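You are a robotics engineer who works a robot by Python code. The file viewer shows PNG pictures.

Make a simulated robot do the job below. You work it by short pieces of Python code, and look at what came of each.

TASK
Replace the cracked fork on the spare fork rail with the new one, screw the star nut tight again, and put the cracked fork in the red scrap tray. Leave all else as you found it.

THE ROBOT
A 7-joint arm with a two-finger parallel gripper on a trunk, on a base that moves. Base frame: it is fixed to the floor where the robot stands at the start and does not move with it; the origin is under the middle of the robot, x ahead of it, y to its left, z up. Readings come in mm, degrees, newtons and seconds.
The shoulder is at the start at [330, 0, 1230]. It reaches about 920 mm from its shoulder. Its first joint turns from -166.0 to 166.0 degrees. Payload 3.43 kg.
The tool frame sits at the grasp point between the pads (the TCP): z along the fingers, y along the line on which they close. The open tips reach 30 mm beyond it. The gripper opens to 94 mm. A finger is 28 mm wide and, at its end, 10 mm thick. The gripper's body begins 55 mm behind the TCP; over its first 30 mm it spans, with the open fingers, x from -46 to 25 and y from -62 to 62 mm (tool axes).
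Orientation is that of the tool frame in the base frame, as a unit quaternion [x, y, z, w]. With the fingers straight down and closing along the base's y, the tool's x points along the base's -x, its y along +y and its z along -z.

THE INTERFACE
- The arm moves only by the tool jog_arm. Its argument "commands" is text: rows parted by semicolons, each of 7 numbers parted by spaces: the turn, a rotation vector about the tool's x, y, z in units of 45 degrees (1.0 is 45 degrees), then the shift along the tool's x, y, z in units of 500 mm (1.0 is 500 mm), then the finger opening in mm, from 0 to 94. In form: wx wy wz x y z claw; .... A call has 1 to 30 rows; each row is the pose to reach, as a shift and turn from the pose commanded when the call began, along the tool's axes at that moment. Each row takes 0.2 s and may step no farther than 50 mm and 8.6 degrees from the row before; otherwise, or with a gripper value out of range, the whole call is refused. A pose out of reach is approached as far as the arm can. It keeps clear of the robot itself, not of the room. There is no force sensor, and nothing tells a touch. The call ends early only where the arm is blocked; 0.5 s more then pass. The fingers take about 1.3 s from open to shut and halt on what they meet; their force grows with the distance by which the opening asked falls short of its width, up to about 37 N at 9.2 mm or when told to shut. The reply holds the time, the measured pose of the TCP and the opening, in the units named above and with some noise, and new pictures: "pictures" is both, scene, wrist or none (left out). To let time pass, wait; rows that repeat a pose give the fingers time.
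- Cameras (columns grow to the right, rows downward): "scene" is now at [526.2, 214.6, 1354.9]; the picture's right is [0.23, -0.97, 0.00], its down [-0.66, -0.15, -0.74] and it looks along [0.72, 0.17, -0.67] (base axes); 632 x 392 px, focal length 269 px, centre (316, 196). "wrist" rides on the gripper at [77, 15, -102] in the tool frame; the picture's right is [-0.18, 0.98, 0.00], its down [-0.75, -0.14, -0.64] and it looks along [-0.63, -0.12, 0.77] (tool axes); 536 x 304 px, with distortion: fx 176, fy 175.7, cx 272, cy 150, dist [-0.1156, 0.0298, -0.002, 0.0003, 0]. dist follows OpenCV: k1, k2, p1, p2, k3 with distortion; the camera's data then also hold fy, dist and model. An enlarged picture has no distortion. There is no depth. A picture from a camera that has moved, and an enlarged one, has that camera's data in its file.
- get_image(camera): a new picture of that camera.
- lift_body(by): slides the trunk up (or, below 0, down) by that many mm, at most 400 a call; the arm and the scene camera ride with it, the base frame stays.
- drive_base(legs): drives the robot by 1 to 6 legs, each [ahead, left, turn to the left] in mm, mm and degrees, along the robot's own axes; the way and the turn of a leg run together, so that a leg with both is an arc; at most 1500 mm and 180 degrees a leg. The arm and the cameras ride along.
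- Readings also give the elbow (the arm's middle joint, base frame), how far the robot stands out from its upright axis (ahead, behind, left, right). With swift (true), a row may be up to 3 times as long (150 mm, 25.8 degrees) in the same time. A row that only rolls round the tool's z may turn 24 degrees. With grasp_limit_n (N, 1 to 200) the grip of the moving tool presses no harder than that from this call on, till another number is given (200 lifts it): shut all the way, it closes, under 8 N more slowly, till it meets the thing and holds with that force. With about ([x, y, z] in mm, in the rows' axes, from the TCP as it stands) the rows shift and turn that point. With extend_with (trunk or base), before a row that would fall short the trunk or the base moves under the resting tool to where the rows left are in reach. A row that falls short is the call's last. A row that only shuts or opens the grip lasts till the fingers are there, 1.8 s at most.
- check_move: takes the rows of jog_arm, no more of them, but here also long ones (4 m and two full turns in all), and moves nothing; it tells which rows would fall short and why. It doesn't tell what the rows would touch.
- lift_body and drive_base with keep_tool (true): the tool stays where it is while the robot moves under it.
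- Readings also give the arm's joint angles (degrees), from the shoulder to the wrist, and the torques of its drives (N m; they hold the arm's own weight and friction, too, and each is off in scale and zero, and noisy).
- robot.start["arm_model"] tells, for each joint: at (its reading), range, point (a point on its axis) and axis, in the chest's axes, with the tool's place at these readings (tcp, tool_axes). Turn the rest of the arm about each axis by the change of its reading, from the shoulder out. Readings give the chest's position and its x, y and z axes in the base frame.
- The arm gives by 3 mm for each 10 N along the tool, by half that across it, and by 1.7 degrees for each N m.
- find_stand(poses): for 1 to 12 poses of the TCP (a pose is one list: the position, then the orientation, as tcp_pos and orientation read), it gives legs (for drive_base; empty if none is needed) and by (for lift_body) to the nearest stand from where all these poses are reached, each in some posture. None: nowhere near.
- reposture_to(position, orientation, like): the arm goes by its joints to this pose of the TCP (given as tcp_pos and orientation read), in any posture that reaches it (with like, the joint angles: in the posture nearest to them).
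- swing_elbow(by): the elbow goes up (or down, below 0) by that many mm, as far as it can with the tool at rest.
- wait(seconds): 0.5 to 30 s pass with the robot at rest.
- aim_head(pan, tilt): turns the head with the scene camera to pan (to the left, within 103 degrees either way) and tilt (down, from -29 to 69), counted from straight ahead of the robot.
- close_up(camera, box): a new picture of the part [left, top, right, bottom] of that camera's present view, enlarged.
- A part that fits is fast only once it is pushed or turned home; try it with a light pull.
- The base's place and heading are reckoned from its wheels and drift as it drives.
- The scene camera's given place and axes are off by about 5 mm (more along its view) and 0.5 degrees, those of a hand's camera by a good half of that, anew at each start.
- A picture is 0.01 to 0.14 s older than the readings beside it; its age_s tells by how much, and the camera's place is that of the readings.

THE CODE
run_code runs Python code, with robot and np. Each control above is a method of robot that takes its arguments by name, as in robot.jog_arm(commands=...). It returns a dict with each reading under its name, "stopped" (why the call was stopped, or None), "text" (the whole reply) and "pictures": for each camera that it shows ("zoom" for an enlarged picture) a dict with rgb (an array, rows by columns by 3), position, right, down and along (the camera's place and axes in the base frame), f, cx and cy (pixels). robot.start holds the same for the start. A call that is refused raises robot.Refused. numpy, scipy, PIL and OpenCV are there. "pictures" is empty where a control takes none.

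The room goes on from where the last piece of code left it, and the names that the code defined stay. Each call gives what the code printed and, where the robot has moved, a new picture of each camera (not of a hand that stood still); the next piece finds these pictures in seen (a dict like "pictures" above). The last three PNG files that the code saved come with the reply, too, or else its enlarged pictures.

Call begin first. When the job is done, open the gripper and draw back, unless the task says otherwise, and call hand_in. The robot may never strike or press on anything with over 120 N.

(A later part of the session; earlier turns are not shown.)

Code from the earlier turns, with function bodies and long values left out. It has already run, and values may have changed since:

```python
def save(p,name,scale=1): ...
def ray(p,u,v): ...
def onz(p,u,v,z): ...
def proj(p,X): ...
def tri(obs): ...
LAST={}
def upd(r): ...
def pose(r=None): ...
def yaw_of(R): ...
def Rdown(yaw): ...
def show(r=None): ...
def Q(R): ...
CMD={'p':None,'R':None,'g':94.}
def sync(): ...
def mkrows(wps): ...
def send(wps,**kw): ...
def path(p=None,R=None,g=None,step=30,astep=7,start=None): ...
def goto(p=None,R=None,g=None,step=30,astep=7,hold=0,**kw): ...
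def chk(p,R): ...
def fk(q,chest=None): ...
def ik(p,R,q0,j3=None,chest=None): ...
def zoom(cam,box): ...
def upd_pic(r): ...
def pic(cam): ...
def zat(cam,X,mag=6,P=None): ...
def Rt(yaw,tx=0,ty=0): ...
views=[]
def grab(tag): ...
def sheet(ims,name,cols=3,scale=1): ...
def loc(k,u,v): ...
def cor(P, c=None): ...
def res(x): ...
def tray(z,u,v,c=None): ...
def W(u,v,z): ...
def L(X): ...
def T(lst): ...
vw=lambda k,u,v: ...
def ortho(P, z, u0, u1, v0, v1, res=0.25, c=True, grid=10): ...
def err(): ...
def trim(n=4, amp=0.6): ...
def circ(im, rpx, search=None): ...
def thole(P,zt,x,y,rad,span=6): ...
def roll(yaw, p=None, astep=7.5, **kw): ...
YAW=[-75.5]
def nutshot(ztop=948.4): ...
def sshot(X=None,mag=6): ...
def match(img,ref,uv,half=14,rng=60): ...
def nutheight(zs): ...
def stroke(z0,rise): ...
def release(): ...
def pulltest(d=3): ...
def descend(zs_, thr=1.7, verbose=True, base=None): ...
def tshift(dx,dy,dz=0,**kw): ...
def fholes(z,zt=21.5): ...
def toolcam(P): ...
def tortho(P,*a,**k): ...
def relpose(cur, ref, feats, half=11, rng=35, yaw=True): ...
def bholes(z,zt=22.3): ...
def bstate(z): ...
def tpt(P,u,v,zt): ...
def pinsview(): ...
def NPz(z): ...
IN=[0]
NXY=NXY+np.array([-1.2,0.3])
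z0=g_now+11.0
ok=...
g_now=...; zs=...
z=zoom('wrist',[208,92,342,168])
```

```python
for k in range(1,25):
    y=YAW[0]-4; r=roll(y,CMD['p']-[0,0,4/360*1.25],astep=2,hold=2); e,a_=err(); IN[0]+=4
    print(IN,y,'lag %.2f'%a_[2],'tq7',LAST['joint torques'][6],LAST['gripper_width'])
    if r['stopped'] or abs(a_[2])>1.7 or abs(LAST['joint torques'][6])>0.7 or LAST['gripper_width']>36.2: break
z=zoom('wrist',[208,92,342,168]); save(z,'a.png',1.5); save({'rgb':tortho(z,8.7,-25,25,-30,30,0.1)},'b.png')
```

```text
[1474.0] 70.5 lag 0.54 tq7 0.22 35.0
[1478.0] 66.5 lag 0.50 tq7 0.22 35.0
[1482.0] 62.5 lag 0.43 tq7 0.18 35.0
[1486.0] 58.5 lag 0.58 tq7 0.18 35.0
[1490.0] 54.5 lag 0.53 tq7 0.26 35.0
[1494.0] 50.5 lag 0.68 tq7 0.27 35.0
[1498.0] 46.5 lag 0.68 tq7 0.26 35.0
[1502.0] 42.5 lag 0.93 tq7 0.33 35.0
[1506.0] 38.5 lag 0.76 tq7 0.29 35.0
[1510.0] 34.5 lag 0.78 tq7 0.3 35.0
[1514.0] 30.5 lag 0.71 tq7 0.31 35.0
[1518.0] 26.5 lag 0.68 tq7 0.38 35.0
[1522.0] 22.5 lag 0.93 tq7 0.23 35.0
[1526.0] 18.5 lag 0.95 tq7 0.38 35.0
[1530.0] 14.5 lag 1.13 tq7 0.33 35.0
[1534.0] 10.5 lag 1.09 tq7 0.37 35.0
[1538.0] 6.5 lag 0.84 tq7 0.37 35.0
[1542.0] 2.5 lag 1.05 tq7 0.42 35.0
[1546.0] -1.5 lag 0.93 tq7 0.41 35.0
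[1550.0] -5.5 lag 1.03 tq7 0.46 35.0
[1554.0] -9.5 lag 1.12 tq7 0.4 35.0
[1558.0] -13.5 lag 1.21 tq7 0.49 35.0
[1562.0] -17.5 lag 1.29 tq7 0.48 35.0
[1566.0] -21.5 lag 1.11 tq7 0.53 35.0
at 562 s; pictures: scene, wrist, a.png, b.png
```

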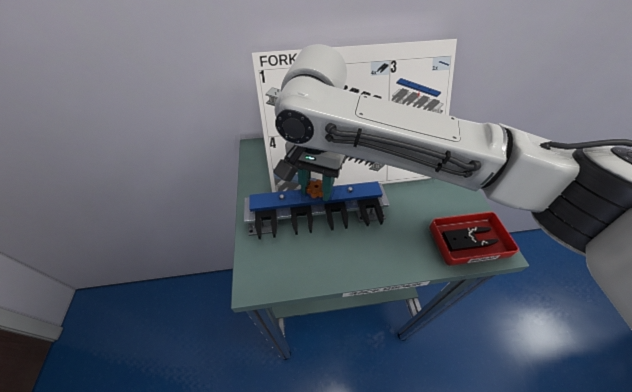

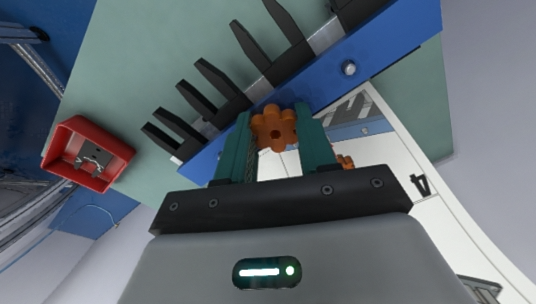

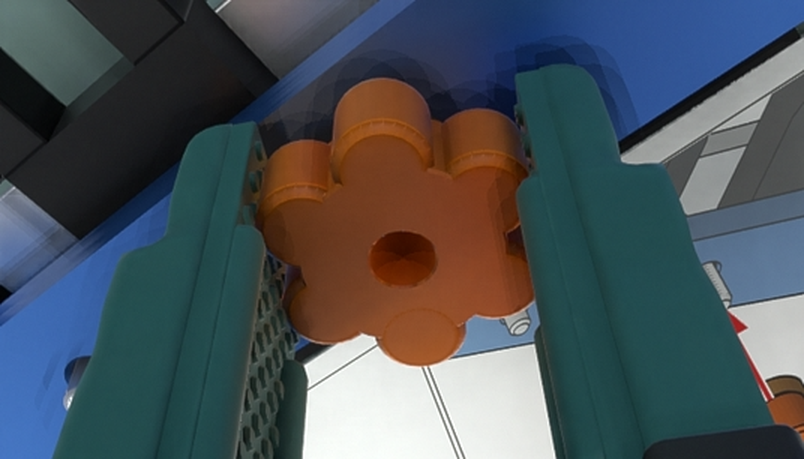

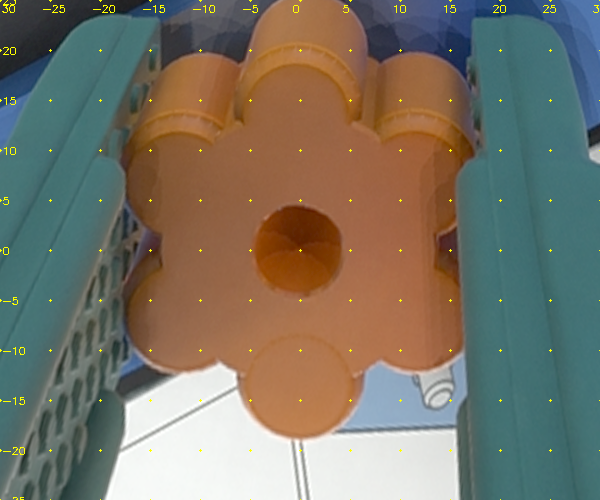

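```python
roll(YAW[0]+1.0,hold=1); za=zoom('wrist',[208,92,342,168])
goto(g=56); goto(hold=1); upd(robot.wait(seconds=3)); zb_=zoom('wrist',[208,92,342,168])
sheet([tortho(za,10,-25,25,-30,30,0.1),tortho(zb_,10,-25,25,-30,30,0.1)],'a.png',2)
p=CMD['p'].copy(); goto([p[0],p[1],1000],step=8,hold=1)
roll(8.5,[1010,200,1060],hold=2); fin=zat('wrist',[970,190,925],2.2)
sheet([views[2]['wide']['rgb'],fin['rgb']],'b.png',2,1.5)
roll(8.5,hold=1); goto([985,196,995],step=10,hold=2); fin2=zat('wrist',[970,190,925],2.2)
sheet([views[1]['wide']['rgb'],fin2['rgb']],'c.png',2,1.5)
```

```text
at 572 s; pictures: scene, wrist, a.png, b.png, c.png
```

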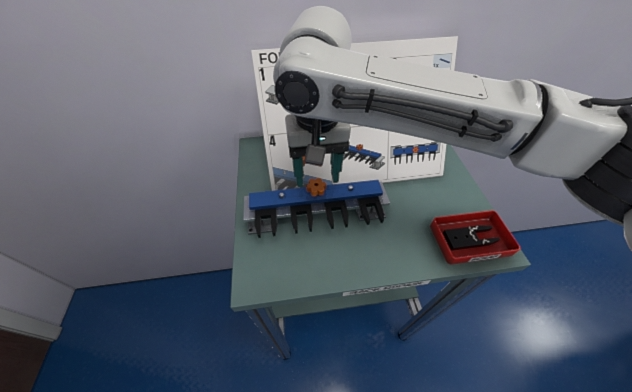

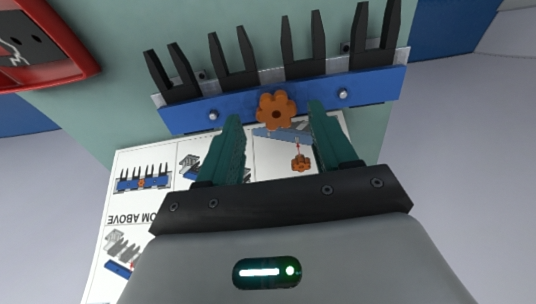

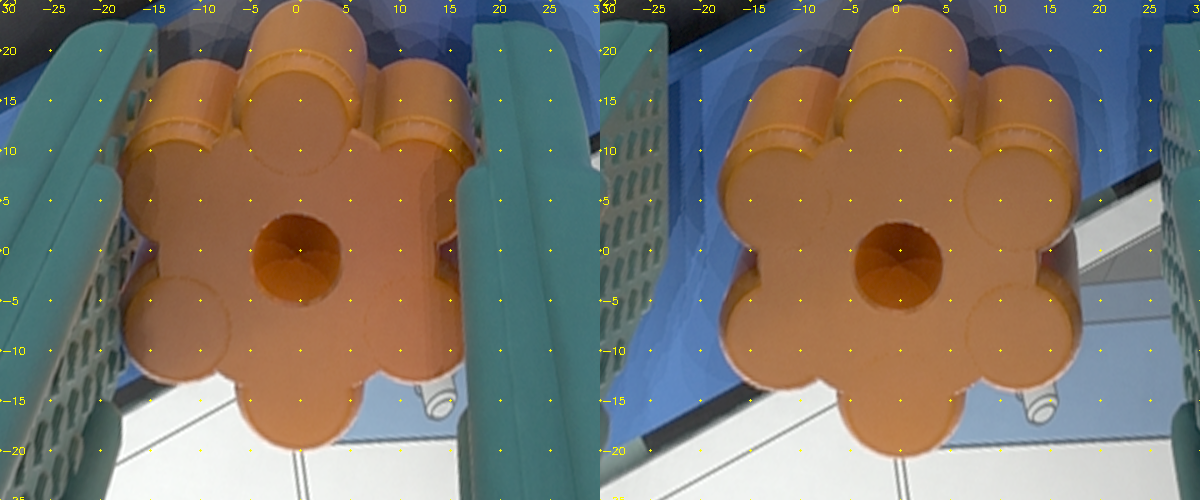

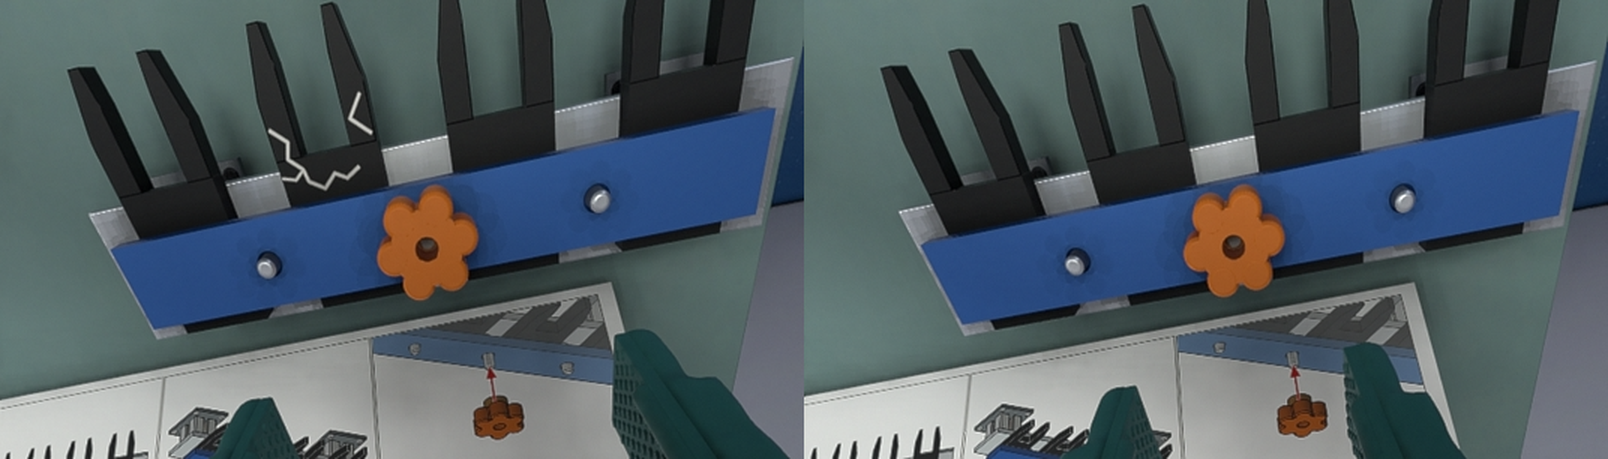

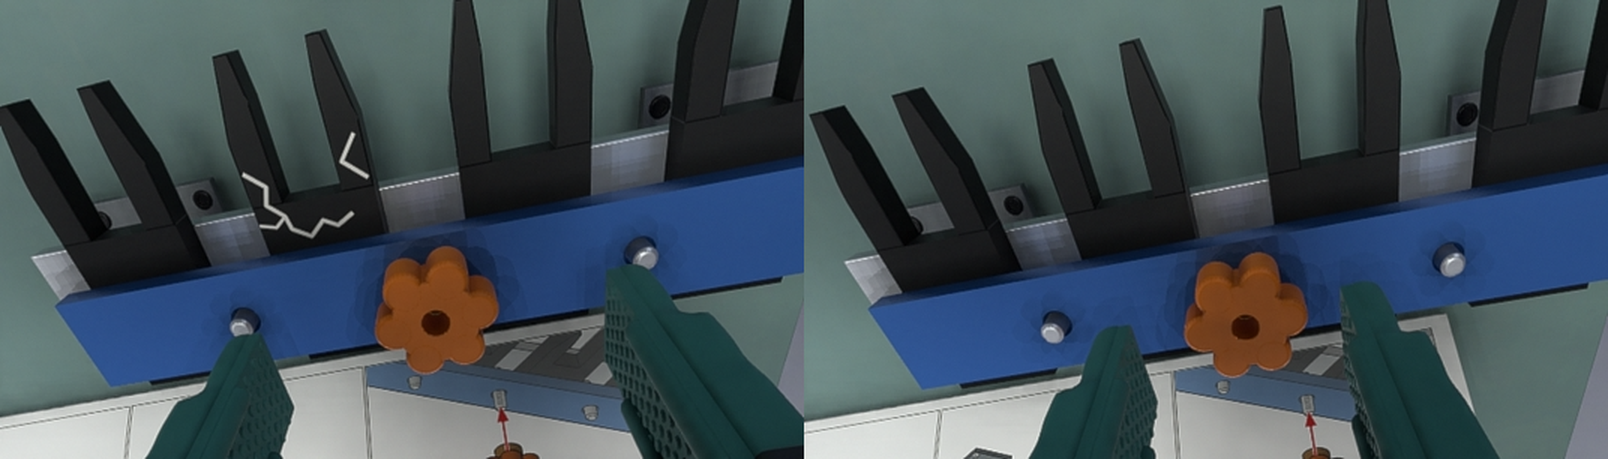

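```python
goto([985,196,1100],step=20); goto([900,-120,1150],g=94,step=25,hold=2); show()
upd(robot.wait(seconds=2))
zs=zoom('scene',[215,120,545,325]); save(zs,'a.png',1.8)
zs=zat('scene',W(-10,0,915),3.5); save(zs,'b.png',1.5)
zs=sshot(); print(nutheight(zs))
```

```text
t 577.0 p [ 900.6 -122.3 1152.1] yaw 8.72 z-axis [-0.004, -0.0003, -1.0] w 94.0 stop None
   q [68.7, 102.4, -75.1, 119.4, 108.3, -96.7, 44.8] tq [-0.2, 16.48, 8.24, -2.18, -0.97, 0.09, 0.03]
(945.84, -0.11, [0.96, 0.96, 0.94])
at 579 s; pictures: scene, wrist, a.png, b.png
```

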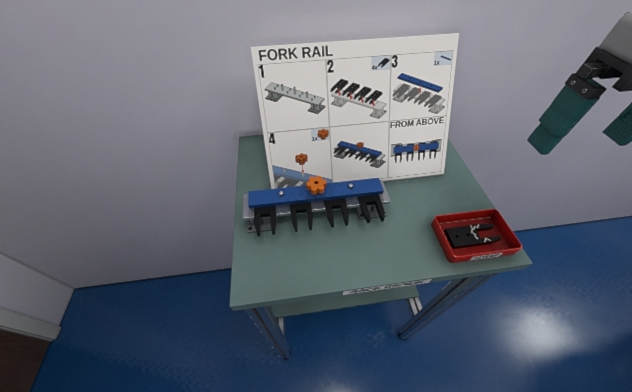

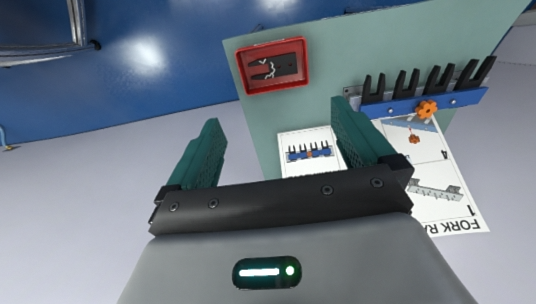

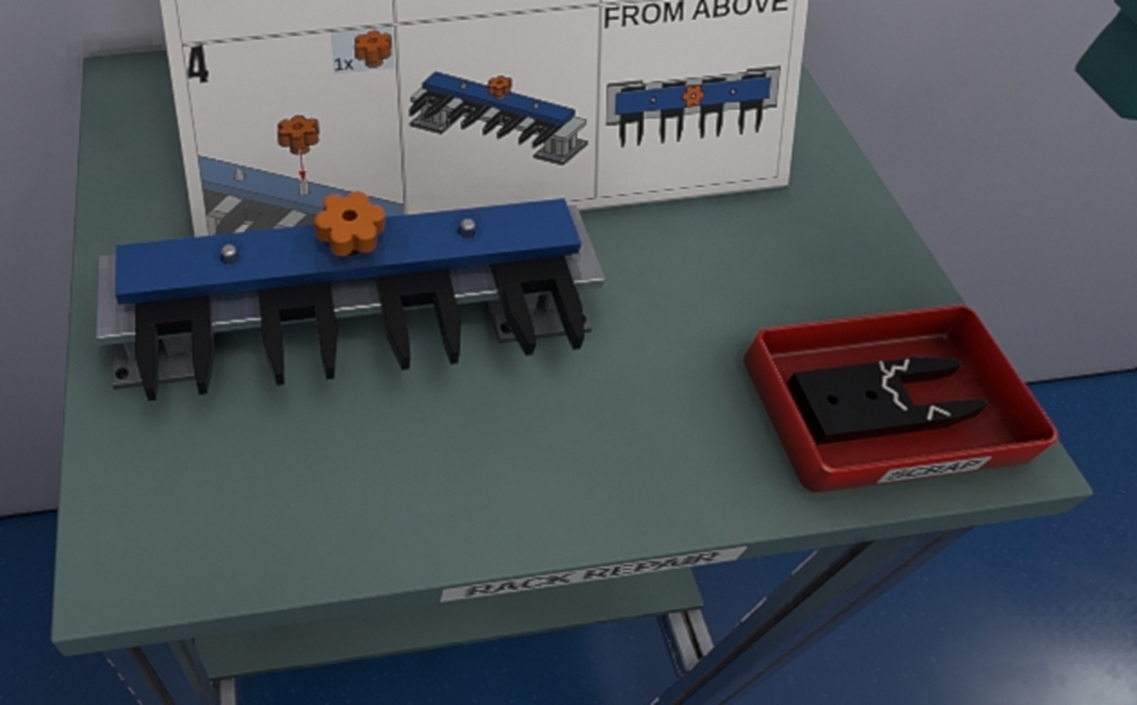

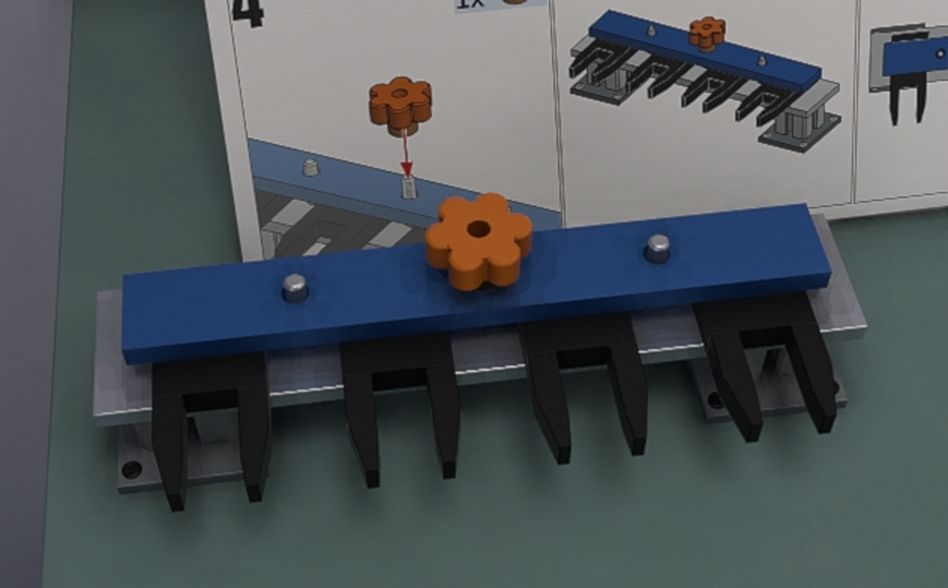

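Request:
hand_in()

```text
Handed in.
```

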